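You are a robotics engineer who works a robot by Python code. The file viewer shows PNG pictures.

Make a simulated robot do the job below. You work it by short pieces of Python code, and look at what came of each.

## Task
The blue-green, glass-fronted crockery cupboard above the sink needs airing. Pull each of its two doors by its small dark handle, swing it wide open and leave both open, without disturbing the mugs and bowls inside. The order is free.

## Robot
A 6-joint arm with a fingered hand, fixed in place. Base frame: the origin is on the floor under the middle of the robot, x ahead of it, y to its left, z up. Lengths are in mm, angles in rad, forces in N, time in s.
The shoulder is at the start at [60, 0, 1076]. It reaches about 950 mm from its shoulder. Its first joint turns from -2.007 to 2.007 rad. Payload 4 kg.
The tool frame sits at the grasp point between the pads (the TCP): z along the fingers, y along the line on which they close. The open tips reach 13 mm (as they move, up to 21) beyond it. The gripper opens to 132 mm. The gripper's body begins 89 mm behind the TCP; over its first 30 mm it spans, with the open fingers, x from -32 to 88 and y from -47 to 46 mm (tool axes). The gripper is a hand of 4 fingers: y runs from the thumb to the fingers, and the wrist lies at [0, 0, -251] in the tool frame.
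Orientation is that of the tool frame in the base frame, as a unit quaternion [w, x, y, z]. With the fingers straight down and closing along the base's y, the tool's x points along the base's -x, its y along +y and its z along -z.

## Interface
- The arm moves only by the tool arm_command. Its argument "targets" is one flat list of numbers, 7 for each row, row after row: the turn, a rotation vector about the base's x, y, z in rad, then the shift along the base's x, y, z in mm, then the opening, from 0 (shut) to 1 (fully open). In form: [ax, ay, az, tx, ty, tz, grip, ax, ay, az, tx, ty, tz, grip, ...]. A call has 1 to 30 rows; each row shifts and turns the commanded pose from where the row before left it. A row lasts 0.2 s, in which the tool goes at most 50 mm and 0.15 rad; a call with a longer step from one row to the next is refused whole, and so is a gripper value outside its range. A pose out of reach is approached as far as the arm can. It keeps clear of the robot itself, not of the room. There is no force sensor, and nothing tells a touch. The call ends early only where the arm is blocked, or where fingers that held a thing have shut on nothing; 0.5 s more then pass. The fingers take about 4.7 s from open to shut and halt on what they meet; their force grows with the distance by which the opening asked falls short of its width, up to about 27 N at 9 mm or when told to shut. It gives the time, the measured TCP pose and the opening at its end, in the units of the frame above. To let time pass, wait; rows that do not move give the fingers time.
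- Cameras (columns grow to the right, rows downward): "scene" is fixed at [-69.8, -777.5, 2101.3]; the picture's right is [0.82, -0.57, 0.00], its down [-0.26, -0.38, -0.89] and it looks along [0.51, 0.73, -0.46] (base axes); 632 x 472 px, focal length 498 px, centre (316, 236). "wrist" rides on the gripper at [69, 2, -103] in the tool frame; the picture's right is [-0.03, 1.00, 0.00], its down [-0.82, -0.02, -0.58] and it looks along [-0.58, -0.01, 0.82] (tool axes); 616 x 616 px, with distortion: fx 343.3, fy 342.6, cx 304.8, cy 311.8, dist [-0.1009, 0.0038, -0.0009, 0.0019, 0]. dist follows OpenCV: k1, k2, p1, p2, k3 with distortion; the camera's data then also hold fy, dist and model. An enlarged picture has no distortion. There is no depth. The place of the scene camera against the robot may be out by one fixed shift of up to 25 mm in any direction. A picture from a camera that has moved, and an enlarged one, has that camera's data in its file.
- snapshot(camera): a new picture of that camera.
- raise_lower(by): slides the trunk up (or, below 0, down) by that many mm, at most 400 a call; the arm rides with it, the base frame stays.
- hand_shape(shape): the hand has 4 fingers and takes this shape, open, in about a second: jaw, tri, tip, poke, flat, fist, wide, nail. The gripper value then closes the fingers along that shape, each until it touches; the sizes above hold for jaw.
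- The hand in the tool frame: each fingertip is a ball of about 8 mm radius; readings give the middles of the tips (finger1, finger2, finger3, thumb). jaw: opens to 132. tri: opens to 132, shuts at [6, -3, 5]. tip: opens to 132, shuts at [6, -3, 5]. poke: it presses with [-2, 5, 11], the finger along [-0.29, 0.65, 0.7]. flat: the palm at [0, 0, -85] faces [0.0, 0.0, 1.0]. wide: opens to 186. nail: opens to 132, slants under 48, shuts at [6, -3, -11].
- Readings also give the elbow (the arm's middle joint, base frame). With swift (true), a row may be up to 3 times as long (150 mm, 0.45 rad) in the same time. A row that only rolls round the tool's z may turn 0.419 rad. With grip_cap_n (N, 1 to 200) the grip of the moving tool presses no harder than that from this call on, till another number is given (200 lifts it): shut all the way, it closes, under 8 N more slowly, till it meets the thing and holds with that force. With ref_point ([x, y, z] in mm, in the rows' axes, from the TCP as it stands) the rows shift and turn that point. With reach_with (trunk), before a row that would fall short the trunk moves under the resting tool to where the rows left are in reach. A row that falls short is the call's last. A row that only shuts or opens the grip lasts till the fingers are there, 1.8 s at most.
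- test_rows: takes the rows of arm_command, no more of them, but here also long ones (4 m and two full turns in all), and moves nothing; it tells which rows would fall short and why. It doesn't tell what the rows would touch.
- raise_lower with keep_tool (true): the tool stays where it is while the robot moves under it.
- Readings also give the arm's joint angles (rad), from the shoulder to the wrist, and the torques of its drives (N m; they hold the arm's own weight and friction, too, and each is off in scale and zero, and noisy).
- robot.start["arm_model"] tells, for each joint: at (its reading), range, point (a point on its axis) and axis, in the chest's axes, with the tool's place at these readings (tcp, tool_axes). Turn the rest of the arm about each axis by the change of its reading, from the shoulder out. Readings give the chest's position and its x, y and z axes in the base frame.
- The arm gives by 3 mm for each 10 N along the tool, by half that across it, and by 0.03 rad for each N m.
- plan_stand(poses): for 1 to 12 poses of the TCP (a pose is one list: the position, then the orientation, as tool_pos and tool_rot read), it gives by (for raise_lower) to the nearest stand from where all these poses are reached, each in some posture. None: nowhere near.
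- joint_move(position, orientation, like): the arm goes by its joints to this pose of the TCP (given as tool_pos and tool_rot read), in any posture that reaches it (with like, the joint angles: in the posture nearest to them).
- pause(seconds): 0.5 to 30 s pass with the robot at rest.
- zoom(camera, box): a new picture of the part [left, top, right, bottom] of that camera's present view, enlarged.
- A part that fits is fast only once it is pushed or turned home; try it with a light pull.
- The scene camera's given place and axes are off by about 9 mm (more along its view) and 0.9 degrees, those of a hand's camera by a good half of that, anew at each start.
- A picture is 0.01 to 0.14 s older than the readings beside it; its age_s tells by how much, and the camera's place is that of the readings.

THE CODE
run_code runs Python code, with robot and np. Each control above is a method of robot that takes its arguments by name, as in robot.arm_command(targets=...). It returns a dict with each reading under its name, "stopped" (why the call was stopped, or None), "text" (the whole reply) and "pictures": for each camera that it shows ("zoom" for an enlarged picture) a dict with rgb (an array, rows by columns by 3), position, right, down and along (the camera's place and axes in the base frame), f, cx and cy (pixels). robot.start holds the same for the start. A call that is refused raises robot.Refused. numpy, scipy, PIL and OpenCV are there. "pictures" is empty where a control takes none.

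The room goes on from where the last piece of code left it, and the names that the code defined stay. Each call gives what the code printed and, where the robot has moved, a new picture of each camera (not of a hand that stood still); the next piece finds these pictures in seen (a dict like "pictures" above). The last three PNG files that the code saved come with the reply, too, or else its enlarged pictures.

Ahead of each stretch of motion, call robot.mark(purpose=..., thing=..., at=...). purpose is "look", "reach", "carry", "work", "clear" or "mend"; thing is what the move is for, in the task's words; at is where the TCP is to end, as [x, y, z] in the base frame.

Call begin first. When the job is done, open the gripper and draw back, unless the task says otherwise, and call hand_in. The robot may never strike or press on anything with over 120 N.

Request:
begin()

```text
The code runs in /workdir/runs/start0.
clock: 0.0
tool_pos: [441.1, 82.1, 1350.1]
tool_rot: [0.001, 0.0, 1.0, 0.0]
opening: 131.9
shape: jaw
fingertips: [[18.5, 74.1, 5.4], [-18.8, 74.5, 5.0], [-17.6, -74.4, 5.4], [18.2, -74.2, 5.7]]
joint angles: [-0.215, 0.244, 0.0, 0.911, 0.0, 1.986, -1.356]
joint torques: [0.69, -9.57, 0.37, -4.94, 0.0, -0.01, 0.06]
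elbow: [188.3, 28.4, 1442.7]
trunk travel left (down, up): [-783.0, 207.0]
chest position: [0.0, -0.2, 1076.5]
chest axes: [[1.0, 0.0, 0.0], [0.0, 1.0, 0.0], [0.0, 0.0, 1.0]]
at 0 s; pictures: scene, wrist
```

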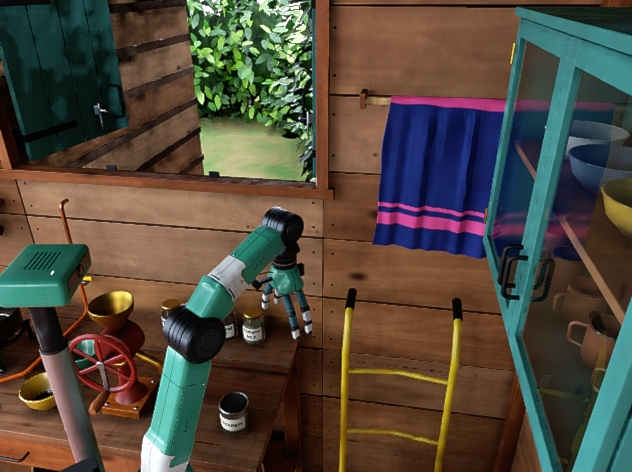

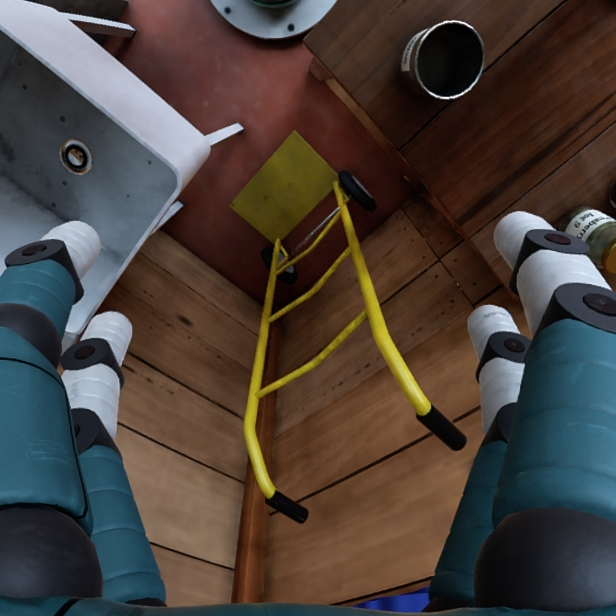

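```python
import json
s=robot.start
for k,v in s.items():
    if k not in('pictures','text'): print(k,v)
for c,p in s['pictures'].items():
    print(c,{k:v for k,v in p.items() if k!='rgb'})
from PIL import Image
z1=robot.zoom(camera='scene',box=[470,215,590,305])
z2=robot.zoom(camera='scene',box=[400,0,632,236])
z3=robot.zoom(camera='scene',box=[400,236,632,472])
for z in (z1,z2,z3):
    p=z['pictures']['zoom']; print({k:v for k,v in p.items() if k!='rgb'},p['rgb'].shape)
```

```text
stopped None
clock 0.0
tool_pos [441.1, 82.1, 1350.1]
tool_rot [0.001, 0.0, 1.0, 0.0]
opening 131.9
shape jaw
fingertips [[18.5, 74.1, 5.4], [-18.8, 74.5, 5.0], [-17.6, -74.4, 5.4], [18.2, -74.2, 5.7]]
joint angles [-0.215, 0.244, 0.0, 0.911, 0.0, 1.986, -1.356]
joint torques [0.69, -9.57, 0.37, -4.94, 0.0, -0.01, 0.06]
elbow [188.3, 28.4, 1442.7]
trunk travel left (down, up) [-783.0, 207.0]
chest position [0.0, -0.2, 1076.5]
chest axes [[1.0, 0.0, 0.0], [0.0, 1.0, 0.0], [0.0, 0.0, 1.0]]
arm_model {'at': [-0.21415, 0.24504, 0.0, 0.91071, -0.00017, 1.98584, -1.35647], 'range': [[-1.95477, 1.95477], [-0.31416, 2.70526], [0.0, 0.0], [0.03491, 2.56563], [-2.86234, 2.86234], [-2.00713, 2.00713], [-3.00197, 3.00197]], 'point': [[60.0, 0.0, -100.0], [60.0, 0.0, 0.0], [87.7, 6.0, 113.5], [187.7, 27.8, 369.2], [258.9, 43.3, 442.0], [441.5, 83.0, 524.3], [441.4, 83.0, 454.3]], 'axis': [[0.0, 0.0, -1.0], [-0.2125, 0.9772, 0.0], [0.0, 0.0, 0.0], [-0.2125, 0.9772, 0.0], [0.8942, 0.1945, 0.4032], [-0.2125, 0.9772, -0.0001], [0.0, -0.0001, -1.0]], 'slides': [False, False, False, False, False, False, False], 'tcp': [441.4, 82.9, 272.9], 'tool_axes': [[-1.0, 0.0003, 0.0], [0.0003, 1.0, -0.0001], [0.0, -0.0001, -1.0]]}
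scene {'position': array([ -69.8, -777.5, 2101.3]), 'right': array([ 0.8213, -0.5705,  0.    ]), 'down': array([-0.2636, -0.3795, -0.8868]), 'along': array([ 0.5059,  0.7284, -0.4621]), 'f': 497.5, 'cx': 316.0, 'cy': 236.0, 'age_s': 0.027}
wrist {'position': array([ 370.9,   84.9, 1453.3]), 'right': array([2.490e-02, 9.997e-01, 2.000e-04]), 'down': array([ 0.8169, -0.0205,  0.5763]), 'along': array([ 0.5761, -0.0142, -0.8172]), 'f': 343.3, 'cx': 304.8, 'cy': 311.8, 'fy': 342.6, 'dist': array([-0.1009,  0.0038, -0.0009,  0.0019,  0.    ]), 'model': 'radial', 'age_s': 0.042}
{'position': array([ -69.8, -777.5, 2101.3]), 'right': array([ 0.8213, -0.5705,  0.    ]), 'down': array([-0.2636, -0.3795, -0.8868]), 'along': array([ 0.5059,  0.7284, -0.4621]), 'f': 2609.1, 'cx': -806.3, 'cy': 110.1, 'age_s': 0.027} (472, 632, 3)
{'position': array([ -69.8, -777.5, 2101.3]), 'right': array([ 0.8213, -0.5705,  0.    ]), 'down': array([-0.2636, -0.3795, -0.8868]), 'along': array([ 0.5059,  0.7284, -0.4621]), 'f': 995.0, 'cx': 0.0, 'cy': 472.0, 'age_s': 0.027} (472, 632, 3)
{'position': array([ -69.8, -777.5, 2101.3]), 'right': array([ 0.8213, -0.5705,  0.    ]), 'down': array([-0.2636, -0.3795, -0.8868]), 'along': array([ 0.5059,  0.7284, -0.4621]), 'f': 995.0, 'cx': 0.0, 'cy': 0.0, 'age_s': 0.027} (472, 632, 3)
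at 0 s; pictures: 002_zoom.png, 003_zoom.png, 004_zoom.png
```

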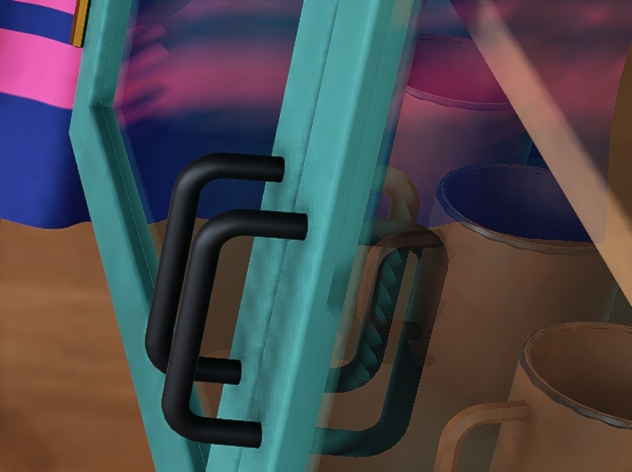

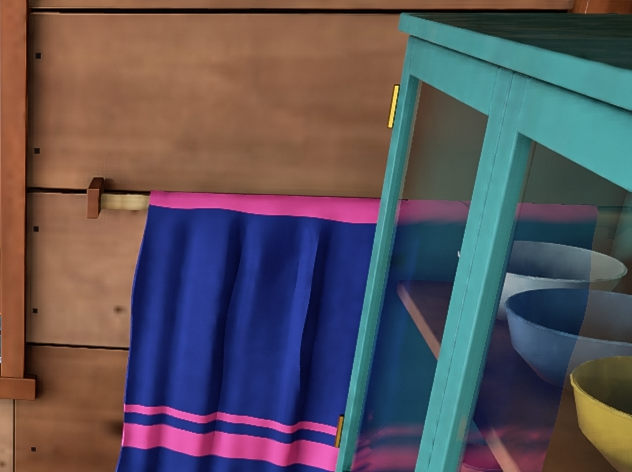

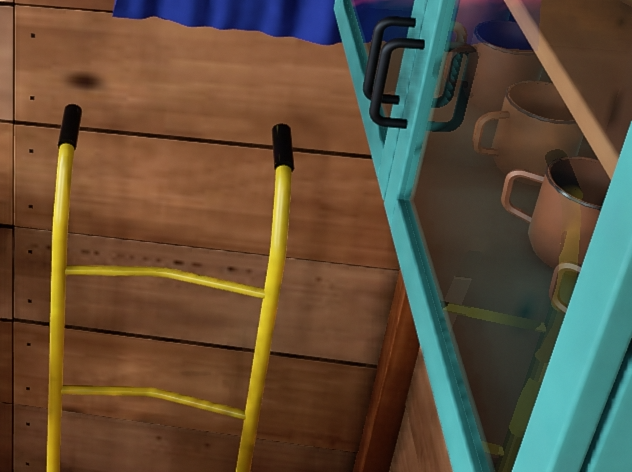

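```python
import cv2
from scipy.spatial.transform import Rotation as Rot
np.set_printoptions(precision=3,suppress=True,linewidth=150)
def ray(p,u,v):
    if 'dist' in p and p.get('dist') is not None:
        K=np.array([[p['f'],0,p['cx']],[0,p.get('fy',p['f']),p['cy']],[0,0,1]])
        xy=cv2.undistortPointsIter(np.array([[[u,v]]],float),K,np.array(p['dist'],float),None,None,(3,100,1e-9))[0,0]
    else:
        xy=np.array([(u-p['cx'])/p['f'],(v-p['cy'])/p['f']])
    d=np.array(p['right'])*xy[0]+np.array(p['down'])*xy[1]+np.array(p['along'])
    return np.array(p['position'],float),d/np.linalg.norm(d)
def proj(p,X):
    X=np.atleast_2d(X)-np.array(p['position'])
    c=np.stack([X@np.array(p['right']),X@np.array(p['down']),X@np.array(p['along'])],1)
    K=np.array([[p['f'],0,p['cx']],[0,p.get('fy',p['f']),p['cy']],[0,0,1]])
    d=np.array(p['dist'],float) if p.get('dist') is not None else np.zeros(5)
    return cv2.projectPoints(c.reshape(-1,1,3),np.zeros(3),np.zeros(3),K,d)[0].reshape(-1,2)
def tri(rays):
    A=np.zeros((3,3));b=np.zeros(3)
    for o,d in rays:
        M=np.eye(3)-np.outer(d,d);A+=M;b+=M@o
    X=np.linalg.solve(A,b)
    return X,[np.linalg.norm(np.cross(X-o,d)) for o,d in rays]
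S0=robot.start['pictures']['scene'];W0=robot.start['pictures']['wrist']
Z1,Z2,Z3=[z['pictures']['zoom'] for z in (z1,z2,z3)]
def hdir(p,a,b):
    n=np.cross(ray(p,*a)[1],ray(p,*b)[1]);d=np.cross(n,[0,0,1]);d/=np.linalg.norm(d);return d,np.degrees(np.arctan2(d[1],d[0]))
print('top',hdir(Z2,(402,14),(632,69)))
print('top of door',hdir(Z2,(410,37),(632,112)))
print('bottom',hdir(Z3,(335,8),(455,470)))
print('wall',hdir(Z3,(15,121),(368,157)),hdir(Z3,(15,320),(378,367)))
# trolley grips
print(tri([ray(Z3,73,106),ray(W0,463,445)]),tri([ray(Z3,282,125),ray(W0,305,517)]))
print(tri([ray(S0,233,402),ray(W0,449,59)]))
for uv in [(283,168),(306,226),(240,371),(261,433)]: print(ray(Z1,*uv))
robot.zoom(camera='scene',box=[0,150,400,472])
robot.zoom(camera='wrist',box=[0,0,308,308])
```

```text
top (array([ 0.674,  0.739, -0.   ]), np.float64(47.649572655303956))
top of door (array([ 0.683,  0.731, -0.   ]), np.float64(46.95733759992299))
bottom (array([ 0.705,  0.71 , -0.   ]), np.float64(45.197460170322536))
wall (array([-0.708,  0.707,  0.   ]), np.float64(135.0465901658724)) (array([-0.712,  0.703,  0.   ]), np.float64(135.3635093388285))
(array([ 844.668,  320.407, 1153.626]), [np.float64(1.5532438427355566), np.float64(1.553243842735302)]) (array([1082.603,   69.399, 1158.659]), [np.float64(5.272015909638532), np.float64(5.272015909638618)])
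(array([346.094, 254.273, 979.145]), [np.float64(0.01182209740143044), np.float64(0.011822097401320399)])
(array([ -69.8, -777.5, 2101.3]), array([ 0.778,  0.445, -0.444]))
(array([ -69.8, -777.5, 2101.3]), array([ 0.776,  0.43 , -0.461]))
(array([ -69.8, -777.5, 2101.3]), array([ 0.748,  0.427, -0.509]))
(array([ -69.8, -777.5, 2101.3]), array([ 0.744,  0.412, -0.526]))
at 0 s; pictures: 005_zoom.png, 006_zoom.png
```

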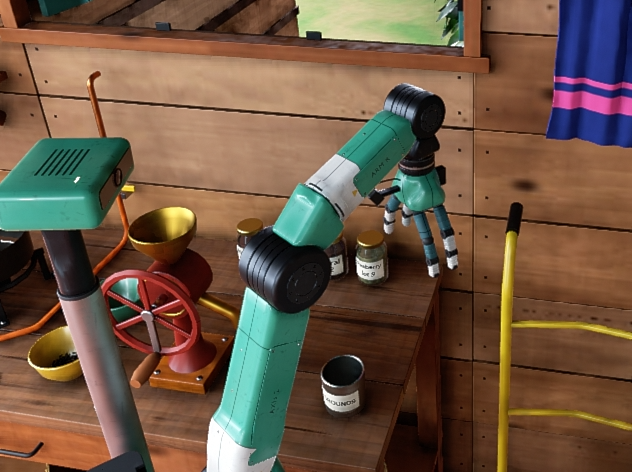

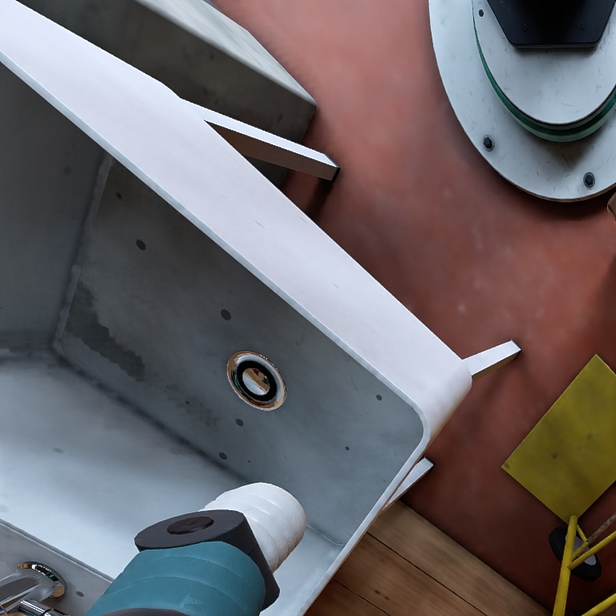

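```python
A=np.array([1,1,0])/2**.5;B=np.array([1,-1,0])/2**.5;Zv=np.array([0,0,1.])
def ab(X): X=np.array(X);return np.array([X@A,X@B,X[2]])
def xyz(a,b,z): return a*A+b*B+z*Zv
def onz(p,u,v,z):
    o,d=ray(p,u,v);return o+d*(z-o[2])/d[2]
def onb(p,u,v,b):
    o,d=ray(p,u,v);return o+d*(b-o@B)/(d@B)
def ona(p,u,v,a):
    o,d=ray(p,u,v);return o+d*(a-o@A)/(d@A)
print('wall b',ab(onz(W0,165,232,0)),ab(onz(W0,260,302,0)))
print('wall a',ab(onz(W0,400,207,0)),ab(onz(W0,300,300,0)))
for z in (500,600,700): print('drain',ab(onz(W0,76,156,z)))
print('legs',ab(onz(W0,241,128,0)),ab(onz(W0,134,32,0)))
for b in (700,730,767,800):
    print(b,[ab(onb(*q,b)).round() for q in [(Z1,283,168),(Z1,240,371),(Z1,306,226),(Z1,261,433),(Z2,410,37),(Z1,70,130),(Z3,385,200),(Z2,515,72),(Z3,515,470)]])
M=robot.start['arm_model']
Q0=np.array(M['at']);PT=np.array(M['point']);AX=np.array(M['axis']);RG=np.array(M['range'])
T0=np.array(M['tcp']);R0=np.array(M['tool_axes']).T
def fk(q,cz):
    R=np.eye(3);t=np.zeros(3);pts=[]
    for i in range(7):
        pts.append(R@PT[i]+t)
        if np.linalg.norm(AX[i])<.5: continue
        Ri=Rot.from_rotvec(AX[i]/np.linalg.norm(AX[i])*(q[i]-Q0[i])).as_matrix()
        ti=PT[i]-Ri@PT[i]
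        t=R@ti+t;R=R@Ri
    c=np.array([0,0,cz])
    return R@T0+t+c,R@R0,np.array(pts)+c
from scipy.optimize import least_squares
IDX=[0,1,3,4,5,6]
def ik(P,Rm,cz,q0):
    def f(x):
        q=np.zeros(7);q[IDX]=x
        p,R,_=fk(q,cz)
        return np.r_[p-P,300*Rot.from_matrix(R@Rm.T).as_rotvec()]
    x0=np.clip(np.array(q0)[IDX],RG[IDX,0]+1e-4,RG[IDX,1]-1e-4)
    r=least_squares(f,x0,bounds=(RG[IDX,0],RG[IDX,1]))
    q=np.zeros(7);q[IDX]=r.x
    return q,np.linalg.norm(r.fun)
def toolR(psi,pitch=0,up=False):
    # psi: heading from +a toward +b (deg); pitch up (deg); tool x down unless up
    h=np.cos(np.radians(psi))*A+np.sin(np.radians(psi))*B
    z=np.cos(np.radians(pitch))*h+np.sin(np.radians(pitch))*Zv
    x=np.sin(np.radians(pitch))*h-np.cos(np.radians(pitch))*Zv
    if up:x=-x
    return np.stack([x,np.cross(z,x),z],1)
print(fk(Q0,1076.5))
for cz in (1076,1180,1283):
  for b in (500,730):
    for q0 in (Q0,[0,.3,0,1.3,2,1,1],[0,.3,0,1.3,-1.5,1,0],[0,.3,0,1.3,1.5,1,-2.5]):
        print(cz,b,ik(xyz(355,b,1550),toolR(80),cz,q0))
```

```text
wall b [ 261.86  1061.012    0.   ] [ 821.532 1057.431   -0.   ]
wall a [944.175 259.725   0.   ] [960.863 908.261   0.   ]
drain [-27.464 743.375 500.   ]
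drain [  9.226 686.61  600.   ]
drain [ 45.915 629.844 700.   ]
legs [251.773 485.687   0.   ] [-247.661  484.169    0.   ]
700 [array([ 133.,  700., 1725.]), array([ 131.,  700., 1654.]), array([  98.,  700., 1725.]), array([  96.,  700., 1654.]), array([ 477.,  700., 2031.]), array([ 467.,  700., 1563.]), array([ 108.,  700., 1569.]), array([ 118.,  700., 2035.]), array([-216.,  700., 1651.])]
730 [array([ 243.,  730., 1668.]), array([ 241.,  730., 1586.]), array([ 202.,  730., 1668.]), array([ 200.,  730., 1587.]), array([ 638.,  730., 2021.]), array([ 628.,  730., 1482.]), array([ 214.,  730., 1489.]), array([ 226.,  730., 2025.]), array([-159.,  730., 1584.])]
767 [array([ 379.,  767., 1598.]), array([ 376.,  767., 1503.]), array([ 332.,  767., 1598.]), array([ 329.,  767., 1504.]), array([ 838.,  767., 2008.]), array([ 825.,  767., 1382.]), array([ 345.,  767., 1390.]), array([ 359.,  767., 2013.]), array([ -88.,  767., 1500.])]
800 [array([ 500.,  800., 1536.]), array([ 497.,  800., 1429.]), array([ 447.,  800., 1536.]), array([ 444.,  800., 1431.]), array([1016.,  800., 1996.]), array([1002.,  800., 1293.]), array([ 462.,  800., 1302.]), array([ 478.,  800., 2002.]), array([ -24.,  800., 1426.])]
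(array([ 441.4,   82.9, 1349.4]), array([[-1.,  0.,  0.],
       [ 0.,  1., -0.],
       [ 0., -0., -1.]]), array([[  60. ,    0. ,  976.5],
       [  60. ,    0. , 1076.5],
       [  87.7,    6. , 1190. ],
       [ 187.7,   27.8, 1445.7],
       [ 258.9,   43.3, 1518.5],
       [ 441.5,   83. , 1600.8],
       [ 441.4,   83. , 1530.8]]))
1076 500 (array([-0.123,  0.036,  0.   ,  1.371, -1.392,  0.748, -0.242]), np.float64(1.8553319871098795e-13))
1076 500 (array([-0.122,  0.036,  0.   ,  1.372,  1.75 , -0.748,  2.9  ]), np.float64(3.5853043387705553e-13))
1076 500 (array([-0.123,  0.036,  0.   ,  1.371, -1.392,  0.748, -0.242]), np.float64(2.8553681157402567e-13))
1076 500 (array([-0.105,  0.002,  0.   ,  1.558,  1.43 , -0.705, -3.002]), np.float64(37.58935980882063))
1076 730 (array([ 0.238,  0.734,  0.   ,  0.218, -0.595,  0.7  , -1.097]), np.float64(5.422106675240576))
1076 730 (array([ 0.238,  0.734,  0.   ,  0.219,  2.547, -0.7  ,  2.045]), np.float64(5.297321952479493))
1076 730 (array([ 0.238,  0.734,  0.   ,  0.218, -0.595,  0.7  , -1.097]), np.float64(5.422106675064144))
1076 730 (array([ 0.259,  0.45 ,  0.   ,  1.009,  1.412, -0.319, -3.002]), np.float64(59.73083662106298))
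1180 500 (array([-0.123,  0.006,  0.   ,  1.754, -1.776,  0.753,  0.277]), np.float64(2.679117120673925e-13))
1180 500 (array([-0.106,  0.013,  0.   ,  1.583,  1.715, -0.712,  3.002]), np.float64(42.400078977560284))
1180 500 (array([-0.123,  0.006,  0.   ,  1.754, -1.776,  0.753,  0.277]), np.float64(2.4166326503462944e-13))
1180 500 (array([-0.122,  0.005,  0.   ,  1.754,  1.366, -0.752, -2.864]), np.float64(4.106582911571667e-12))
1180 730 (array([ 0.236,  0.49 ,  0.   ,  1.06 , -1.517,  0.375, -0.058]), np.float64(6.150270797515382e-13))
1180 730 (array([ 0.237,  0.497,  0.   ,  1.033,  1.702, -0.377,  3.002]), np.float64(3.9214904288078793))
1180 730 (array([ 0.236,  0.49 ,  0.   ,  1.06 , -1.517,  0.375, -0.058]), np.float64(7.217717840927585e-14))
1180 730 (array([ 0.24 ,  0.475,  0.   ,  1.121,  1.436, -0.369, -3.002]), np.float64(9.367651759585948))
1283 500 (array([-0.123,  0.067,  0.   ,  2.033, -2.082,  0.875,  0.718]), np.float64(2.994911149047394e-13))
1283 500 (array([ 0.332, -0.074,  0.   ,  2.045,  2.862,  0.309,  1.847]), np.float64(128.7616875107581))
1283 500 (array([-0.123,  0.067,  0.   ,  2.033, -2.082,  0.875,  0.718]), np.float64(5.14701545149812e-13))
1283 500 (array([-0.122,  0.067,  0.   ,  2.033,  1.06 , -0.874, -2.423]), np.float64(9.633177795569801e-13))
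1283 730 (array([ 0.237,  0.498,  0.   ,  1.389, -2.24 ,  0.485,  0.73 ]), np.float64(4.744298568371377e-13))
1283 730 (array([0.409, 0.474, 0.   , 1.316, 2.862, 0.14 , 1.854]), np.float64(82.88158156860483))
1283 730 (array([ 0.237,  0.498,  0.   ,  1.389, -2.24 ,  0.485,  0.73 ]), np.float64(2.6009966025638207e-13))
1283 730 (array([ 0.237,  0.497,  0.   ,  1.389,  0.901, -0.485, -2.412]), np.float64(6.126353760869628e-13))
at 0 s; pictures: none, as the robot has not moved
```

```python
from scipy.spatial.transform import Slerp
def q2R(q): return Rot.from_quat([q[1],q[2],q[3],q[0]]).as_matrix()
def R2q(R):
    q=Rot.from_matrix(R).as_quat();return [q[3],q[0],q[1],q[2]]
def rows(P,R,poses):
    out=[]
    for p,r,g in poses:
        rv=Rot.from_matrix(r@R.T).as_rotvec()
        out+=list(rv)+list(p-P)+[float(g)]
        P,R=p,r
    return [float(x) for x in out]
def chk(t):
    t=np.array(t).reshape(-1,7);print(len(t),'rows; max rot',np.linalg.norm(t[:,:3],axis=1).max().round(3),'max shift',np.linalg.norm(t[:,3:6],axis=1).max().round(1))
def show(r):
    print('stopped',r['stopped'],'clock',r['clock'],'ab',ab(r['tool_pos']).round(1),'open',r['opening'])
    R=q2R(r['tool_rot']);z=ab(R[:,2]);print('psi',np.degrees(np.arctan2(z[1],z[0])).round(2),'pitch',np.degrees(np.arcsin(z[2])).round(2),'q',r['joint angles'],'tau',r['joint torques'],'chest',r['chest position'],'tips',r['fingertips'])
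def interp(P0,R0_,P1,R1,n,g0,g1,back=0):
    sl=Slerp([0,1],Rot.from_matrix([R0_,R1]));out=[]
    w0=P0-back*R0_[:,2];w1=P1-back*R1[:,2]
    for i in range(1,n+1):
        s=i/n;R=sl(s).as_matrix()
        out.append((w0+(w1-w0)*s+back*R[:,2],R,g0+(g1-g0)*s))
    return out
P=np.array(robot.start['tool_pos'])+[0,0,200];Rc=q2R(robot.start['tool_rot'])
ps=interp(P,Rc,xyz(290,530,1590),toolR(85),13,1,.5,back=200)
q=Q0
for p,R,g in ps:
    q,e=ik(p,R,1276.5,q);print(ab(p).round(),q,round(e,1))
chk(rows(P,Rc,ps))
print(robot.plan_stand(poses=[list(xyz(290,530,1590))+R2q(toolR(85)),list(xyz(290,720,1600))+R2q(toolR(90))])['text'])
```

```text
[ 372.  282. 1539.] [-0.198  0.193  0.     1.032 -0.068  1.811 -1.351] 0.0
[ 374.  311. 1532.] [-0.183  0.15   0.     1.14  -0.133  1.642 -1.327] 0.0
[ 374.  339. 1527.] [-0.168  0.112  0.     1.24  -0.2    1.477 -1.288] 0.0
[ 372.  366. 1525.] [-0.152  0.079  0.     1.334 -0.273  1.318 -1.234] 0.0
[ 370.  392. 1525.] [-0.136  0.051  0.     1.421 -0.358  1.165 -1.16 ] 0.0
[ 365.  417. 1528.] [-0.119  0.027  0.     1.504 -0.461  1.019 -1.063] 0.0
[ 359.  440. 1533.] [-0.102  0.007  0.     1.582 -0.592  0.885 -0.934] 0.0
[ 352.  462. 1540.] [-0.083 -0.007  0.     1.656 -0.76   0.768 -0.762] 0.0
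[ 342.  481. 1548.] [-0.064 -0.017  0.     1.726 -0.977  0.678 -0.537] 0.0
[ 331.  497. 1558.] [-0.043 -0.022  0.     1.791 -1.241  0.627 -0.26 ] 0.0
[ 319.  511. 1568.] [-0.022 -0.022  0.     1.851 -1.527  0.625  0.043] 0.0
[ 305.  522. 1579.] [ 0.001 -0.017  0.     1.906 -1.792  0.671  0.329] 0.0
[ 290.  530. 1590.] [ 0.024 -0.006  0.     1.957 -2.005  0.759  0.569] 0.0
13 rows; max rot 0.13 max shift 30.4
by: 200.0
at 0 s; pictures: scene, wrist
```

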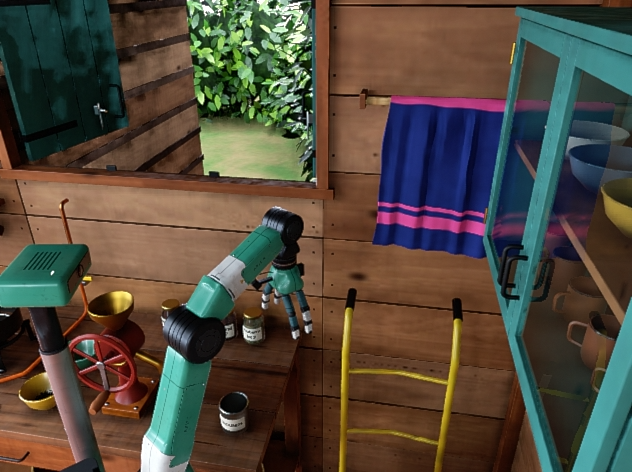

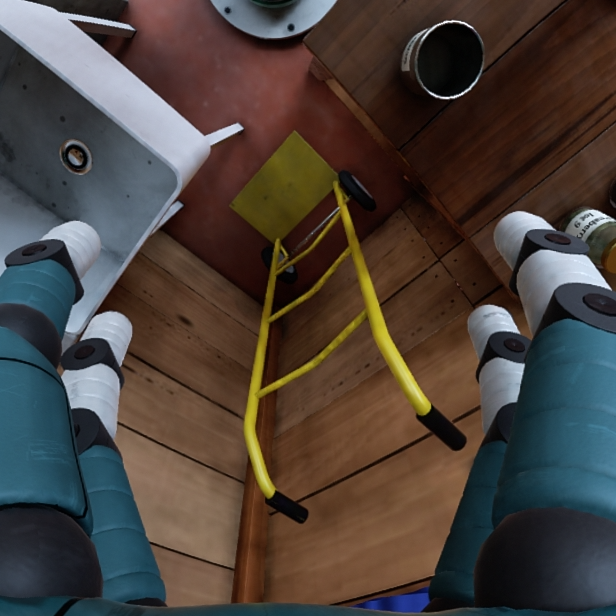

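```python
goal=xyz(290,530,1590)
robot.mark(purpose='reach',thing='handle of the left cupboard door',at=[float(x) for x in goal])
r=robot.raise_lower(by=200);show(r)
P=np.array(r['tool_pos']);Rc=q2R(r['tool_rot'])
ps=interp(P,Rc,goal,toolR(88),13,1,.5,back=200)
t=rows(P,Rc,ps);chk(t)
r=robot.arm_command(targets=t);show(r)
P,Rc=ps[-1][0],ps[-1][1]
```

```text
stopped None clock 3.0 ab [ 371.8  255.1 1548.9] open 131.9
psi 45.0 pitch -89.89 q [-0.215, 0.243, 0.0, 0.918, 0.0, 1.981, -1.356] tau [1.19, -9.85, 0.32, -5.04, -0.05, 0.03, 0.02] chest [-0.7, -1.4, 1276.3] tips [[18.5, 74.1, 5.4], [-18.8, 74.5, 5.0], [-17.6, -74.4, 5.4], [18.2, -74.2, 5.7]]
13 rows; max rot 0.131 max shift 30.5
stopped None clock 6.0 ab [ 290.3  528.3 1589.8] open 66.0
psi 87.82 pitch 0.0 q [-0.005, 0.009, 0.0, 1.941, -1.944, 0.826, 0.525] tau [0.3, -7.26, 0.68, -6.54, -0.94, 0.47, 0.06] chest [-0.9, -1.5, 1276.2] tips [[17.6, 40.5, 4.4], [-18.2, 40.6, 5.1], [-18.0, -41.1, 5.2], [17.6, -41.2, 4.8]]
at 6 s; pictures: scene, wrist
```

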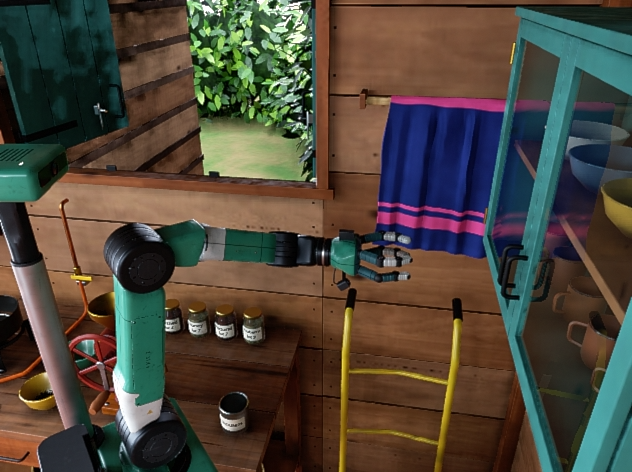

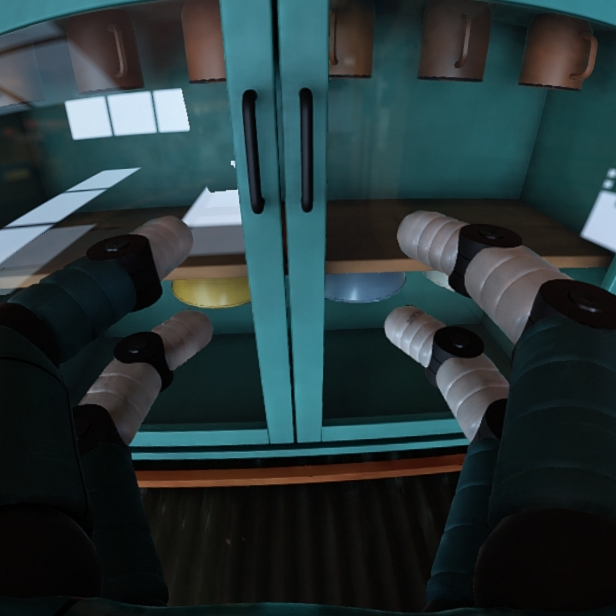

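```python
W1=seen['wrist'];S1=seen['scene'];r1=r
Z4=robot.zoom(camera='wrist',box=[200,70,360,230])['pictures']['zoom']
Z5=robot.zoom(camera='scene',box=[320,215,426,295])['pictures']['zoom']
Z6=robot.zoom(camera='wrist',box=[215,350,375,510])['pictures']['zoom']
for p in (W1,Z4,Z5,Z6):print({k:v for k,v in p.items() if k!='rgb'})
```

```text
{'position': array([ 501. ,  -98.4, 1521. ]), 'right': array([0.68 , 0.733, 0.024]), 'down': array([-0.436,  0.378,  0.817]), 'along': array([ 0.59 , -0.566,  0.576]), 'f': 343.3, 'cx': 304.8, 'cy': 311.8, 'fy': 342.6, 'dist': array([-0.101,  0.004, -0.001,  0.002,  0.   ]), 'model': 'radial', 'age_s': 0.048}
{'position': array([ 501. ,  -98.4, 1521. ]), 'right': array([0.68 , 0.733, 0.024]), 'down': array([-0.436,  0.378,  0.817]), 'along': array([ 0.59 , -0.566,  0.576]), 'f': 1194.6, 'cx': 403.1, 'cy': 902.7, 'age_s': 0.048}
{'position': array([ -69.8, -777.5, 2101.3]), 'right': array([ 0.821, -0.571,  0.   ]), 'down': array([-0.264, -0.38 , -0.887]), 'along': array([ 0.506,  0.728, -0.462]), 'f': 2935.3, 'cx': -20.3, 'cy': 123.9, 'age_s': 0.033}
{'position': array([ 501. ,  -98.4, 1521. ]), 'right': array([0.68 , 0.733, 0.024]), 'down': array([-0.436,  0.378,  0.817]), 'along': array([ 0.59 , -0.566,  0.576]), 'f': 1244.0, 'cx': 347.0, 'cy': -139.2, 'age_s': 0.048}
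at 6 s; pictures: 012_zoom.png, 013_zoom.png, 014_zoom.png
```

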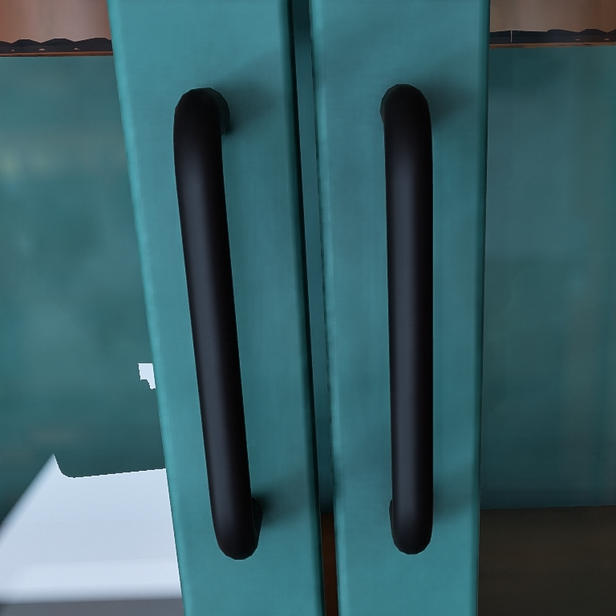

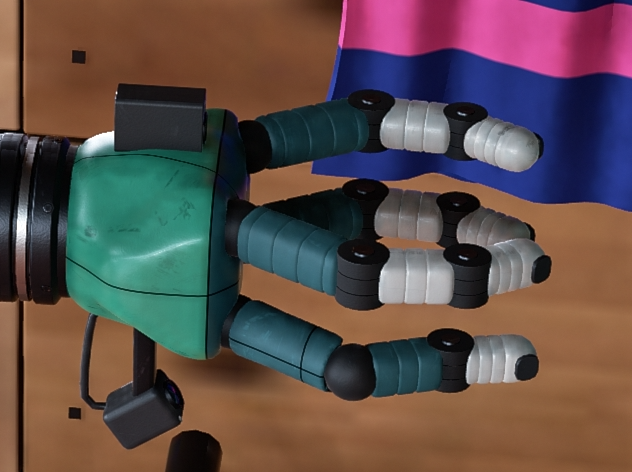

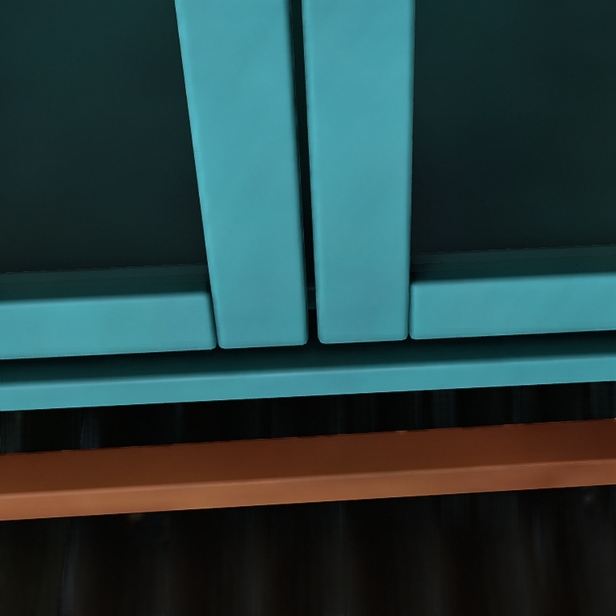

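```python
Rm=q2R(r1['tool_rot']);Pm=np.array(r1['tool_pos'])
tips=np.array(r1['fingertips'])@Rm.T+Pm
print(proj(Z5,tips))
pairs={'far top':((283,168),(411,515)),'far bot':((240,371),(405,109)),'near top':((306,226),(240,522)),'near bot':((261,433),(204,113))}
for k,(s_,w_) in pairs.items():
    X,e=tri([ray(Z1,*s_),ray(Z4,*w_)]);print(k,ab(X),e)
X,e=tri([ray(Z2,515,72),ray(Z6,313,344)]);print('seam top',ab(X),e)
print(hdir(Z6,(0,360),(616,331)),hdir(W1,(135,446),(465,434)))
Z7=robot.zoom(camera='scene',box=[490,0,596,80])['pictures']['zoom']
Z8=robot.zoom(camera='scene',box=[450,180,556,260])['pictures']['zoom']
Z9=robot.zoom(camera='scene',box=[470,352,632,472])['pictures']['zoom']
```

```text
[[524.569 260.136]
 [535.284 172.261]
 [542.121 290.336]
 [531.469 382.206]]
far top [ 300.791  749.151 1629.502] [np.float64(8.294727934867478), np.float64(8.29472793486725)]
far bot [ 301.962  748.432 1538.006] [np.float64(9.287381717564077), np.float64(9.28738171756407)]
near top [ 254.705  748.154 1629.996] [np.float64(8.98667652772934), np.float64(8.986676527729186)]
near bot [ 257.175  747.655 1538.367] [np.float64(10.218939237125031), np.float64(10.218939237125422)]
seam top [ 271.716  747.765 2017.828] [np.float64(5.897073457828454), np.float64(5.897073457828436)]
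(array([ 0.707,  0.707, -0.   ]), np.float64(45.017209737189845)) (array([ 0.702,  0.712, -0.   ]), np.float64(45.421405749912786))
at 6 s; pictures: 015_zoom.png, 016_zoom.png, 017_zoom.png
```

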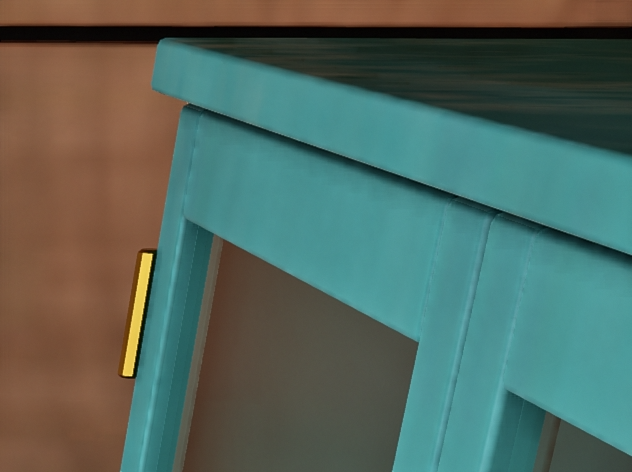

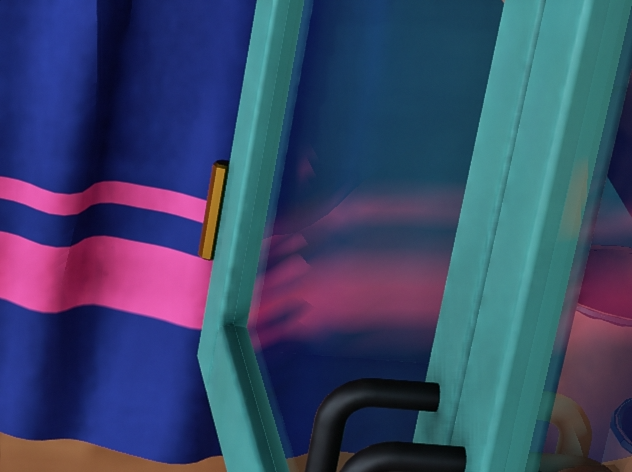

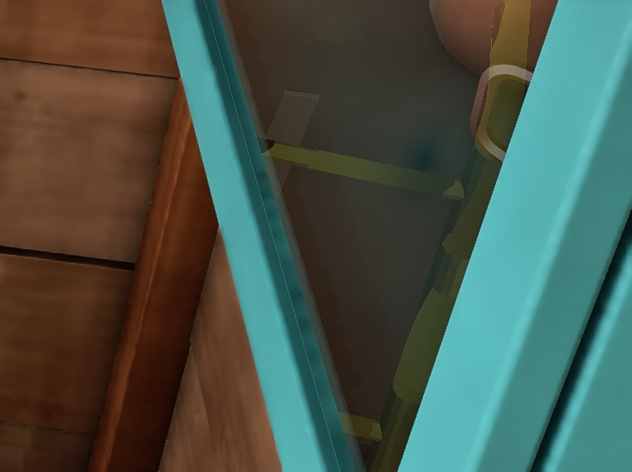

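```python
Z10=robot.zoom(camera='wrist',box=[110,200,270,360])['pictures']['zoom']
Z11=robot.zoom(camera='wrist',box=[340,195,500,355])['pictures']['zoom']
def draw(p,pts,name,rad=None,col=(255,0,0)):
    im=np.ascontiguousarray(p['rgb']).copy()
    uv=proj(p,pts)
    for X,(u,v) in zip(np.atleast_2d(pts),uv):
        if abs(u)>5000 or abs(v)>5000: continue
        rr=2 if rad is None else int(rad*p['f']/((X-p['position'])@p['along']))
        cv2.circle(im,(int(round(u)),int(round(v))),rr,col,1)
    Image.fromarray(im).save(name);return uv
print(draw(Z10,tips,'a.png',8));print(draw(Z11,tips,'b.png',8));print(draw(Z5,tips,'c.png',8))
```

```text
[[1199.911  199.52 ]
 [1138.685  492.148]
 [ 411.715  503.404]
 [ 344.16   216.106]]
[[ 332.265  217.533]
 [ 270.536  512.563]
 [-462.399  523.911]
 [-530.508  234.256]]
[[524.569 260.136]
 [535.284 172.261]
 [542.121 290.336]
 [531.469 382.206]]
at 6 s; pictures: a.png, b.png, c.png
```

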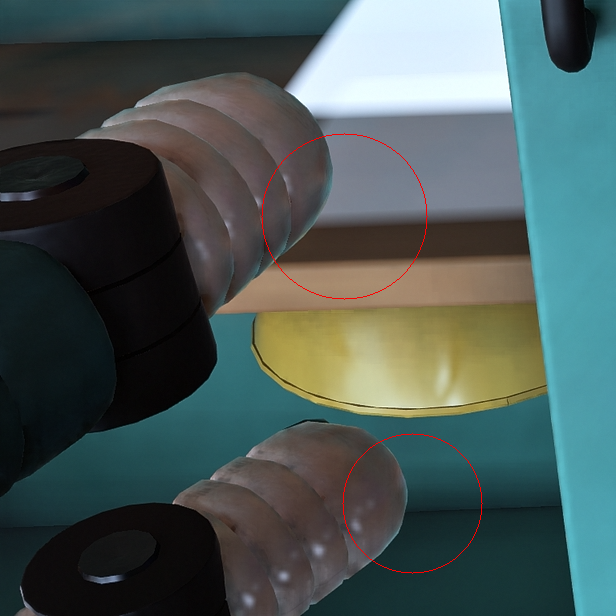

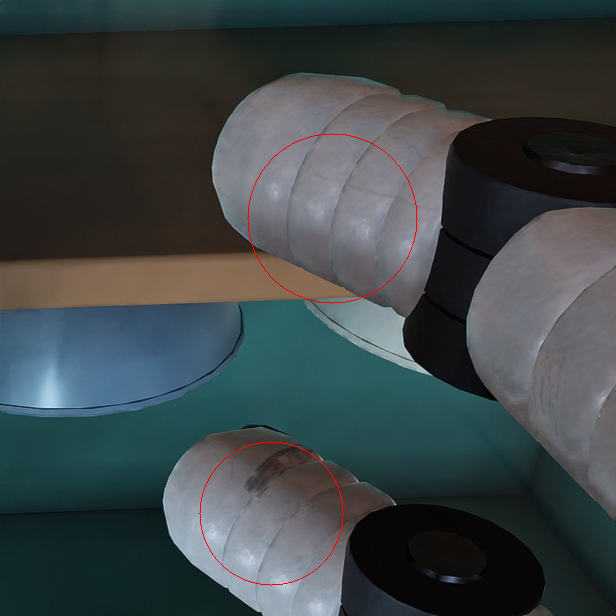

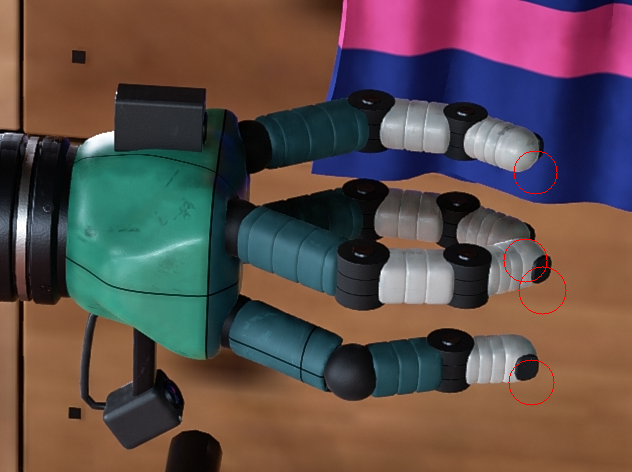

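```python
def corr(p,kind,x,Rt=None):
    p=dict(p)
    C=np.stack([p['right'],p['down'],p['along']],1)
    if kind=='s':
        dp=np.array([x['sx'],x['sy'],x['sz']]);dr=np.array([x['srx'],x['sry'],x['srz']])
    else:
        dp=np.array([x['wx'],x['wy'],x['wz']]);dr=np.array([x['wrx'],x['wry'],x['wrz']])
    p['position']=np.array(p['position'])+C@dp
    C=C@Rot.from_rotvec(np.radians(dr)).as_matrix()
    p['right'],p['down'],p['along']=C.T
    return p
prior=dict(sx=(0,10),sy=(0,10),sz=(0,14),srx=(0,.6),sry=(0,.6),srz=(0,.6),wx=(0,3.5),wy=(0,3.5),wz=(0,4),wrx=(0,.35),wry=(0,.35),wrz=(0,.35),
 ty=(0,2),tz=(0,2),tx=(0,1.5),ac=(280,100),bf=(750,100),yaw=(0,1),w=(440,100),zt=(2015,100),zb=(1430,100),dh=(22,10),z0=(1538,100),z1=(1630,100),so=(35,20),hb=(5,5))
names=list(prior)
def cup(x,u,v,z):
    c,s=np.cos(np.radians(x['yaw'])),np.sin(np.radians(x['yaw']))
    return xyz(x['ac']+c*u+s*v,x['bf']+s*u-c*v,z)   # v outward
def tipf(rr,i):
    def f(x):
        t=np.array(rr['fingertips'][i],float);t=t+[np.sign(t[0])*x['tx'],np.sign(t[1])*x['ty'],x['tz']]
        return q2R(rr['tool_rot'])@t+np.array(rr['tool_pos'])
    return f
obs=[(Z10,'w',(243,165),tipf(r1,3),10),(Z10,'w',(332,497),tipf(r1,2),10),(Z11,'w',(303,165),tipf(r1,0),10),(Z11,'w',(239,503),tipf(r1,1),10),
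(Z5,'s',(518,149),tipf(r1,1),4),(Z5,'s',(527,263),tipf(r1,2),4),(Z5,'s',(515,358),tipf(r1,3),4),
(Z1,'s',(283,168),lambda x:cup(x,x['dh'],0,x['z1']),2),(Z1,'s',(240,371),lambda x:cup(x,x['dh'],0,x['z0']),2),
(Z1,'s',(306,226),lambda x:cup(x,-x['dh'],0,x['z1']),2),(Z1,'s',(261,433),lambda x:cup(x,-x['dh'],0,x['z0']),2),
(Z4,'w',(411,515),lambda x:cup(x,x['dh'],0,x['z1']),3),(Z4,'w',(403,111),lambda x:cup(x,x['dh'],0,x['z0']),3),
(Z4,'w',(241,520),lambda x:cup(x,-x['dh'],0,x['z1']),3),(Z4,'w',(206,114),lambda x:cup(x,-x['dh'],0,x['z0']),3),
(Z6,'w',(313,345),lambda x:cup(x,0,0,x['zt']),2),(Z7,'s',(493,213),lambda x:cup(x,0,0,x['zt']),3),
(Z7,'s',(182,103),lambda x:cup(x,x['w'],0,x['zt']),3),(Z8,'s',(197,356),lambda x:cup(x,x['w'],0,x['zb']),3),
(Z3,'s',(385,201),lambda x:cup(x,0,0,x['zb']),3)]
# line observations: pixel lies on line through two model points
lobs=[(Z9,'s',(282,470),lambda x:(cup(x,0,0,x['zb']),cup(x,-300,0,x['zb'])),2),(Z9,'s',(161,2),lambda x:(cup(x,0,0,x['zb']),cup(x,-300,0,x['zb'])),2),
(Z9,'s',(478,470),lambda x:(cup(x,-x['w'],0,1500),cup(x,-x['w'],0,1800)),5),(Z9,'s',(630,76),lambda x:(cup(x,-x['w'],0,1500),cup(x,-x['w'],0,1800)),5),
(Z7,'s',(630,258),lambda x:(cup(x,0,0,x['zt']),cup(x,-300,0,x['zt'])),3),
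(Z6,'w',(0,360),lambda x:(cup(x,0,0,x['zt']),cup(x,-100,0,x['zt'])),2),(Z6,'w',(616,331),lambda x:(cup(x,0,0,x['zt']),cup(x,100,0,x['zt'])),2),
(Z1,'s',(183,210),lambda x:(cup(x,x['dh'],x['so'],1540),cup(x,x['dh'],x['so'],1630)),2),(Z1,'s',(160,330),lambda x:(cup(x,x['dh'],x['so'],1540),cup(x,x['dh'],x['so'],1630)),2),
(Z1,'s',(202,270),lambda x:(cup(x,-x['dh'],x['so'],1540),cup(x,-x['dh'],x['so'],1630)),2),(Z1,'s',(177,395),lambda x:(cup(x,-x['dh'],x['so'],1540),cup(x,-x['dh'],x['so'],1630)),2),
(Z4,'w',(408,180),lambda x:(cup(x,x['dh'],x['so'],1540),cup(x,x['dh'],x['so'],1630)),2),(Z4,'w',(412,480),lambda x:(cup(x,x['dh'],x['so'],1540),cup(x,x['dh'],x['so'],1630)),2),
(Z4,'w',(200,180),lambda x:(cup(x,-x['dh'],x['so'],1540),cup(x,-x['dh'],x['so'],1630)),2),(Z4,'w',(228,480),lambda x:(cup(x,-x['dh'],x['so'],1540),cup(x,-x['dh'],x['so'],1630)),2)]
def res(v):
    x=dict(zip(names,v));out=[(x[k]-prior[k][0])/prior[k][1] for k in names]
    for p,k,uv,f,s in obs: out+=list((proj(corr(p,k,x),f(x))[0]-uv)/s)
    for p,k,uv,f,s in lobs:
        a_,b_=proj(corr(p,k,x),np.array(f(x)));d=(b_-a_)/np.linalg.norm(b_-a_);e=np.array(uv)-a_
        out.append((d[0]*e[1]-d[1]*e[0])/s)
    return np.array(out)
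def solve():
    global X_
    s=least_squares(res,[prior[k][0] for k in names],x_scale=[prior[k][1] for k in names]);sd=np.sqrt(np.diag(np.linalg.inv(s.jac.T@s.jac)))
    X_=dict(zip(names,s.x));print({k:(round(float(v),2),round(float(e),2)) for k,v,e in zip(names,s.x,sd)});print(s.fun[len(names):].round(1))
solve()
for p,uv in((Z7,(137,315)),(Z8,(214,210))):
    print('hinge',ab(ona(corr(p,'s',X_),*uv,X_['ac']+X_['w'])),ab(cup(X_,X_['w'],0,0)))
```

```text
{'sx': (-0.73, 5.01), 'sy': (13.44, 2.47), 'sz': (-11.93, 12.51), 'srx': (0.38, 0.12), 'sry': (0.15, 0.26), 'srz': (0.24, 0.16), 'wx': (5.05, 0.73), 'wy': (2.89, 1.17), 'wz': (8.74, 2.12), 'wrx': (0.1, 0.15), 'wry': (0.41, 0.23), 'wrz': (-0.25, 0.17), 'ty': (-0.23, 0.75), 'tz': (-1.28, 1.79), 'tx': (0.72, 0.49), 'ac': (280.44, 1.1), 'bf': (754.87, 3.54), 'yaw': (0.11, 0.29), 'w': (451.0, 5.94), 'zt': (2017.13, 5.32), 'zb': (1422.81, 2.61), 'dh': (22.08, 0.33), 'z0': (1537.64, 1.2), 'z1': (1628.54, 1.09), 'so': (32.5, 0.61), 'hb': (5.0, 5.0)}
[ 0.  -0.1  0.  -0.3  0.2  0.4 -0.   0.3  0.5  0.1 -0.1 -0.1  0.4 -0.1  0.4 -0.4 -0.   0.5  0.6 -0.6 -0.2  1.  -1.2 -0.6 -0.4  0.3  1.1 -0.6  0.4
  0.6  0.3  0.   0.1 -0.5 -0.3 -0.2 -0.8 -0.6 -0.6  0.6 -0.2 -0.1 -0.1  0.8 -0.5 -0.   0.2 -0.2  0.  -0.   0.1  0.6  0.2 -0.8 -0.1]
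hinge [ 731.435  752.464 1936.377] [731.435 755.731   0.   ]
hinge [ 731.435  753.345 1500.846] [731.435 755.731   0.   ]
at 6 s; pictures: none, as the robot has not moved
```

```python
def intool(p,kind,uv,rr,xp):
    o,d=ray(corr(p,kind,X_),*uv);R=q2R(rr['tool_rot']);o=R.T@(o-np.array(rr['tool_pos']));d=R.T@d
    return (o+d*(xp-o[0])/d[0]).round(1)
for xp in (-28,-32):
    print(xp,[intool(Z5,'s',uv,r1,xp) for uv in [(371,101),(467,113),(363,251),(468,256)]])
print('base',[intool(Z5,'s',uv,r1,-18) for uv in [(250,146),(238,228)]])
print('DIP66',intool(W1,'w',(457,342),r1,-8),intool(W1,'w',(140,346),r1,-8),intool(W1,'w',(490,235),r1,28),intool(W1,'w',(118,248),r1,28),'PIP',intool(W1,'w',(590,300),r1,29))
r0=robot.start
print('DIP132',intool(W0,'w',(513,345),r0,-8),intool(W0,'w',(85,351),r0,-8),intool(W0,'w',(558,240),r0,28),intool(W0,'w',(33,250),r0,28),'PIP',intool(W0,'w',(600,303),r0,29))
def door(side,th,u,v,z=None,x=None):
    # side +1: far (left) door, -1: near (right) door; u from the seam toward the hinge; v outward from the face
    x=x or X_
    if z is None:z=(x['z0']+x['z1'])/2
    t=np.radians(th);du=u-x['w'];dv=v-3
    return cup(x,side*(x['w']+du*np.cos(t)+dv*np.sin(t)),3-du*np.sin(t)+dv*np.cos(t),z)
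for pitch in (0,10,20):
  for th in (60,65,70,75,80,85,90,95,100):
    h=door(1,th,22,32.5);best=None
    for psi in range(0,130):
        w=h-256*toolR(psi,pitch)[:,2]
        if np.linalg.norm(w-[59,-1.5,1276])<686:best=psi
    print(pitch,th,ab(h).round(),best,90+th-best)
```

```text
-28 [array([-28. ,  53.9, -49.8]), array([-28. ,  48.8, -15.5]), array([-28. , -56.7, -50.4]), array([-28. , -55.5, -16.3])]
-32 [array([-32. ,  45.9, -49.8]), array([-32. ,  40.8, -15.9]), array([-32. , -63.8, -50.4]), array([-32. , -62.6, -16.6])]
base [array([-18. ,  32.2, -91.8]), array([-18. , -28.6, -92.6])]
DIP66 [ -8.   50.1 -18.3] [ -8.  -50.2 -18.2] [ 28.  50. -19.] [ 28.  -43.3 -23.2] PIP [ 29.   54.6 -50.8]
DIP132 [ -8.   73.3 -17.6] [ -8.  -65.3 -17.5] [ 28.   74.3 -17.3] [ 28.  -67.2 -17. ] PIP [ 29.   62.4 -48.7]
0 60 [ 543.  366. 1583.] 114 36
0 65 [ 578.  351. 1583.] 106 49
0 70 [ 613.  339. 1583.] 98 62
0 75 [ 650.  331. 1583.] 90 75
0 80 [ 687.  325. 1583.] 82 88
0 85 [ 724.  323. 1583.] 73 102
0 90 [ 762.  324. 1583.] 64 116
0 95 [ 799.  328. 1583.] 54 131
0 100 [ 836.  336. 1583.] 40 150
10 60 [ 543.  366. 1583.] 119 31
10 65 [ 578.  351. 1583.] 111 44
10 70 [ 613.  339. 1583.] 103 57
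10 75 [ 650.  331. 1583.] 95 70
10 80 [ 687.  325. 1583.] 87 83
10 85 [ 724.  323. 1583.] 78 97
10 90 [ 762.  324. 1583.] 69 111
10 95 [ 799.  328. 1583.] 59 126
10 100 [ 836.  336. 1583.] 47 143
20 60 [ 543.  366. 1583.] 124 26
20 65 [ 578.  351. 1583.] 116 39
20 70 [ 613.  339. 1583.] 107 53
20 75 [ 650.  331. 1583.] 99 66
20 80 [ 687.  325. 1583.] 90 80
20 85 [ 724.  323. 1583.] 81 94
20 90 [ 762.  324. 1583.] 72 108
20 95 [ 799.  328. 1583.] 62 123
20 100 [ 836.  336. 1583.] 50 140
at 6 s; pictures: none, as the robot has not moved
```

```python
def go(ps,**kw):
    global P,Rc,G,r
    t=rows(P,Rc,ps);chk(t)
    r=robot.arm_command(targets=t,**kw);show(r)
    P,Rc,G=ps[-1]
    print('pos err',ab(np.array(r['tool_pos'])-P).round(1))
    return r
hb=door(1,0,22,32.5)
robot.mark(purpose='reach',thing='handle of the left cupboard door',at=[float(x) for x in hb])
r2=go(interp(P,Rc,hb-45*B+A*1-2*Zv,toolR(90),8,.5,.2))
```

```text
8 rows; max rot 0.004 max shift 18.5
stopped None clock 8.1 ab [ 301.2  674.2 1580.5] open 21.6
psi 89.79 pitch -0.18 q [0.192, 0.332, 0.0, 1.532, -1.97, 0.648, 0.489] tau [0.67, -12.6, 0.48, -5.96, -0.98, 0.45, 0.06] chest [-1.2, -1.4, 1276.2] tips [[19.1, 15.3, 3.6], [-17.9, 15.1, 4.1], [-18.1, -14.9, 3.9], [18.6, -18.2, 5.0]]
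pos err [-2.3 -3.2 -0.6]
at 8 s; pictures: scene, wrist
```

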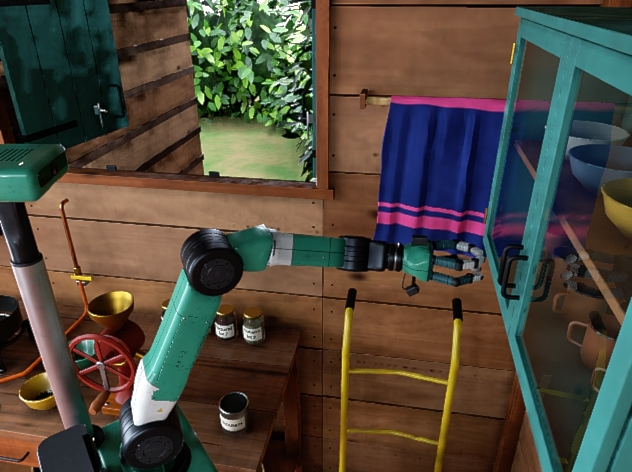

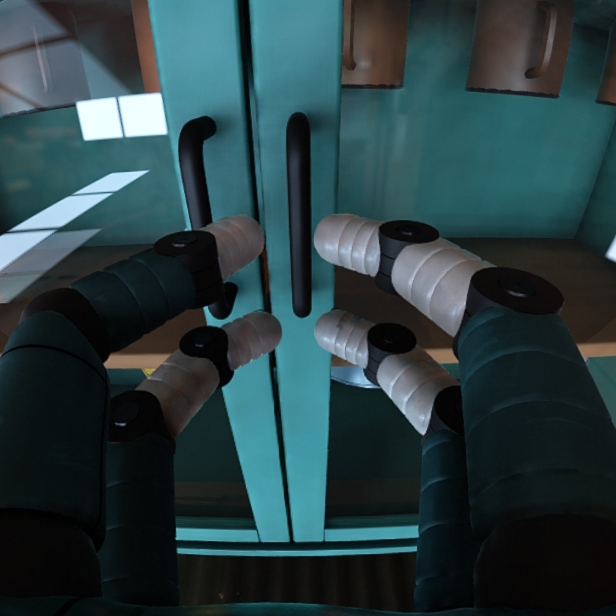

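```python
W2=seen['wrist'];S2=seen['scene']
Z12=robot.zoom(camera='wrist',box=[140,95,400,355])['pictures']['zoom']
Z13=robot.zoom(camera='scene',box=[425,225,531,305])['pictures']['zoom']
Z14=robot.zoom(camera='wrist',box=[230,470,360,600])['pictures']['zoom']
x=X_
hp=np.array([cup(x,s*x['dh'],v,x[z]) for s in(1,-1) for v in (0,x['so']) for z in('z0','z1')])
tp=np.array([tipf(r2,i)(x) for i in range(4)])
c=corr(Z12,'w',x);print(draw(c,hp,'a.png',4.5));c['rgb']=np.array(Image.open('a.png'));print(draw(c,tp,'a.png',8.5))
c=corr(Z13,'s',x);print(draw(c,hp,'b.png',4.5));c['rgb']=np.array(Image.open('b.png'));print(draw(c,tp,'b.png',8.5))
print(draw(corr(Z14,'w',x),cup(x,0,0,x['zt']),'c.png',2))
```

```text
[[374.456  90.468]
 [385.012 467.844]
 [371.758 111.38 ]
 [384.63  538.049]
 [160.937  94.746]
 [224.599 470.783]
 [114.541 116.509]
 [200.746 541.359]]
[[469.284 340.051]
 [458.739 556.102]
 [283.815 560.271]
 [234.292 343.499]]
[[537.297 359.456]
 [586.51  129.238]
 [439.787 350.756]
 [484.633 121.367]
 [560.571 430.468]
 [612.837 193.906]
 [459.116 421.06 ]
 [506.646 185.363]]
[[308.72  262.684]
 [326.744 167.708]
 [336.645 209.257]
 [324.144 310.963]]
[[296.731 319.823]]
at 8 s; pictures: a.png, b.png, c.png
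```

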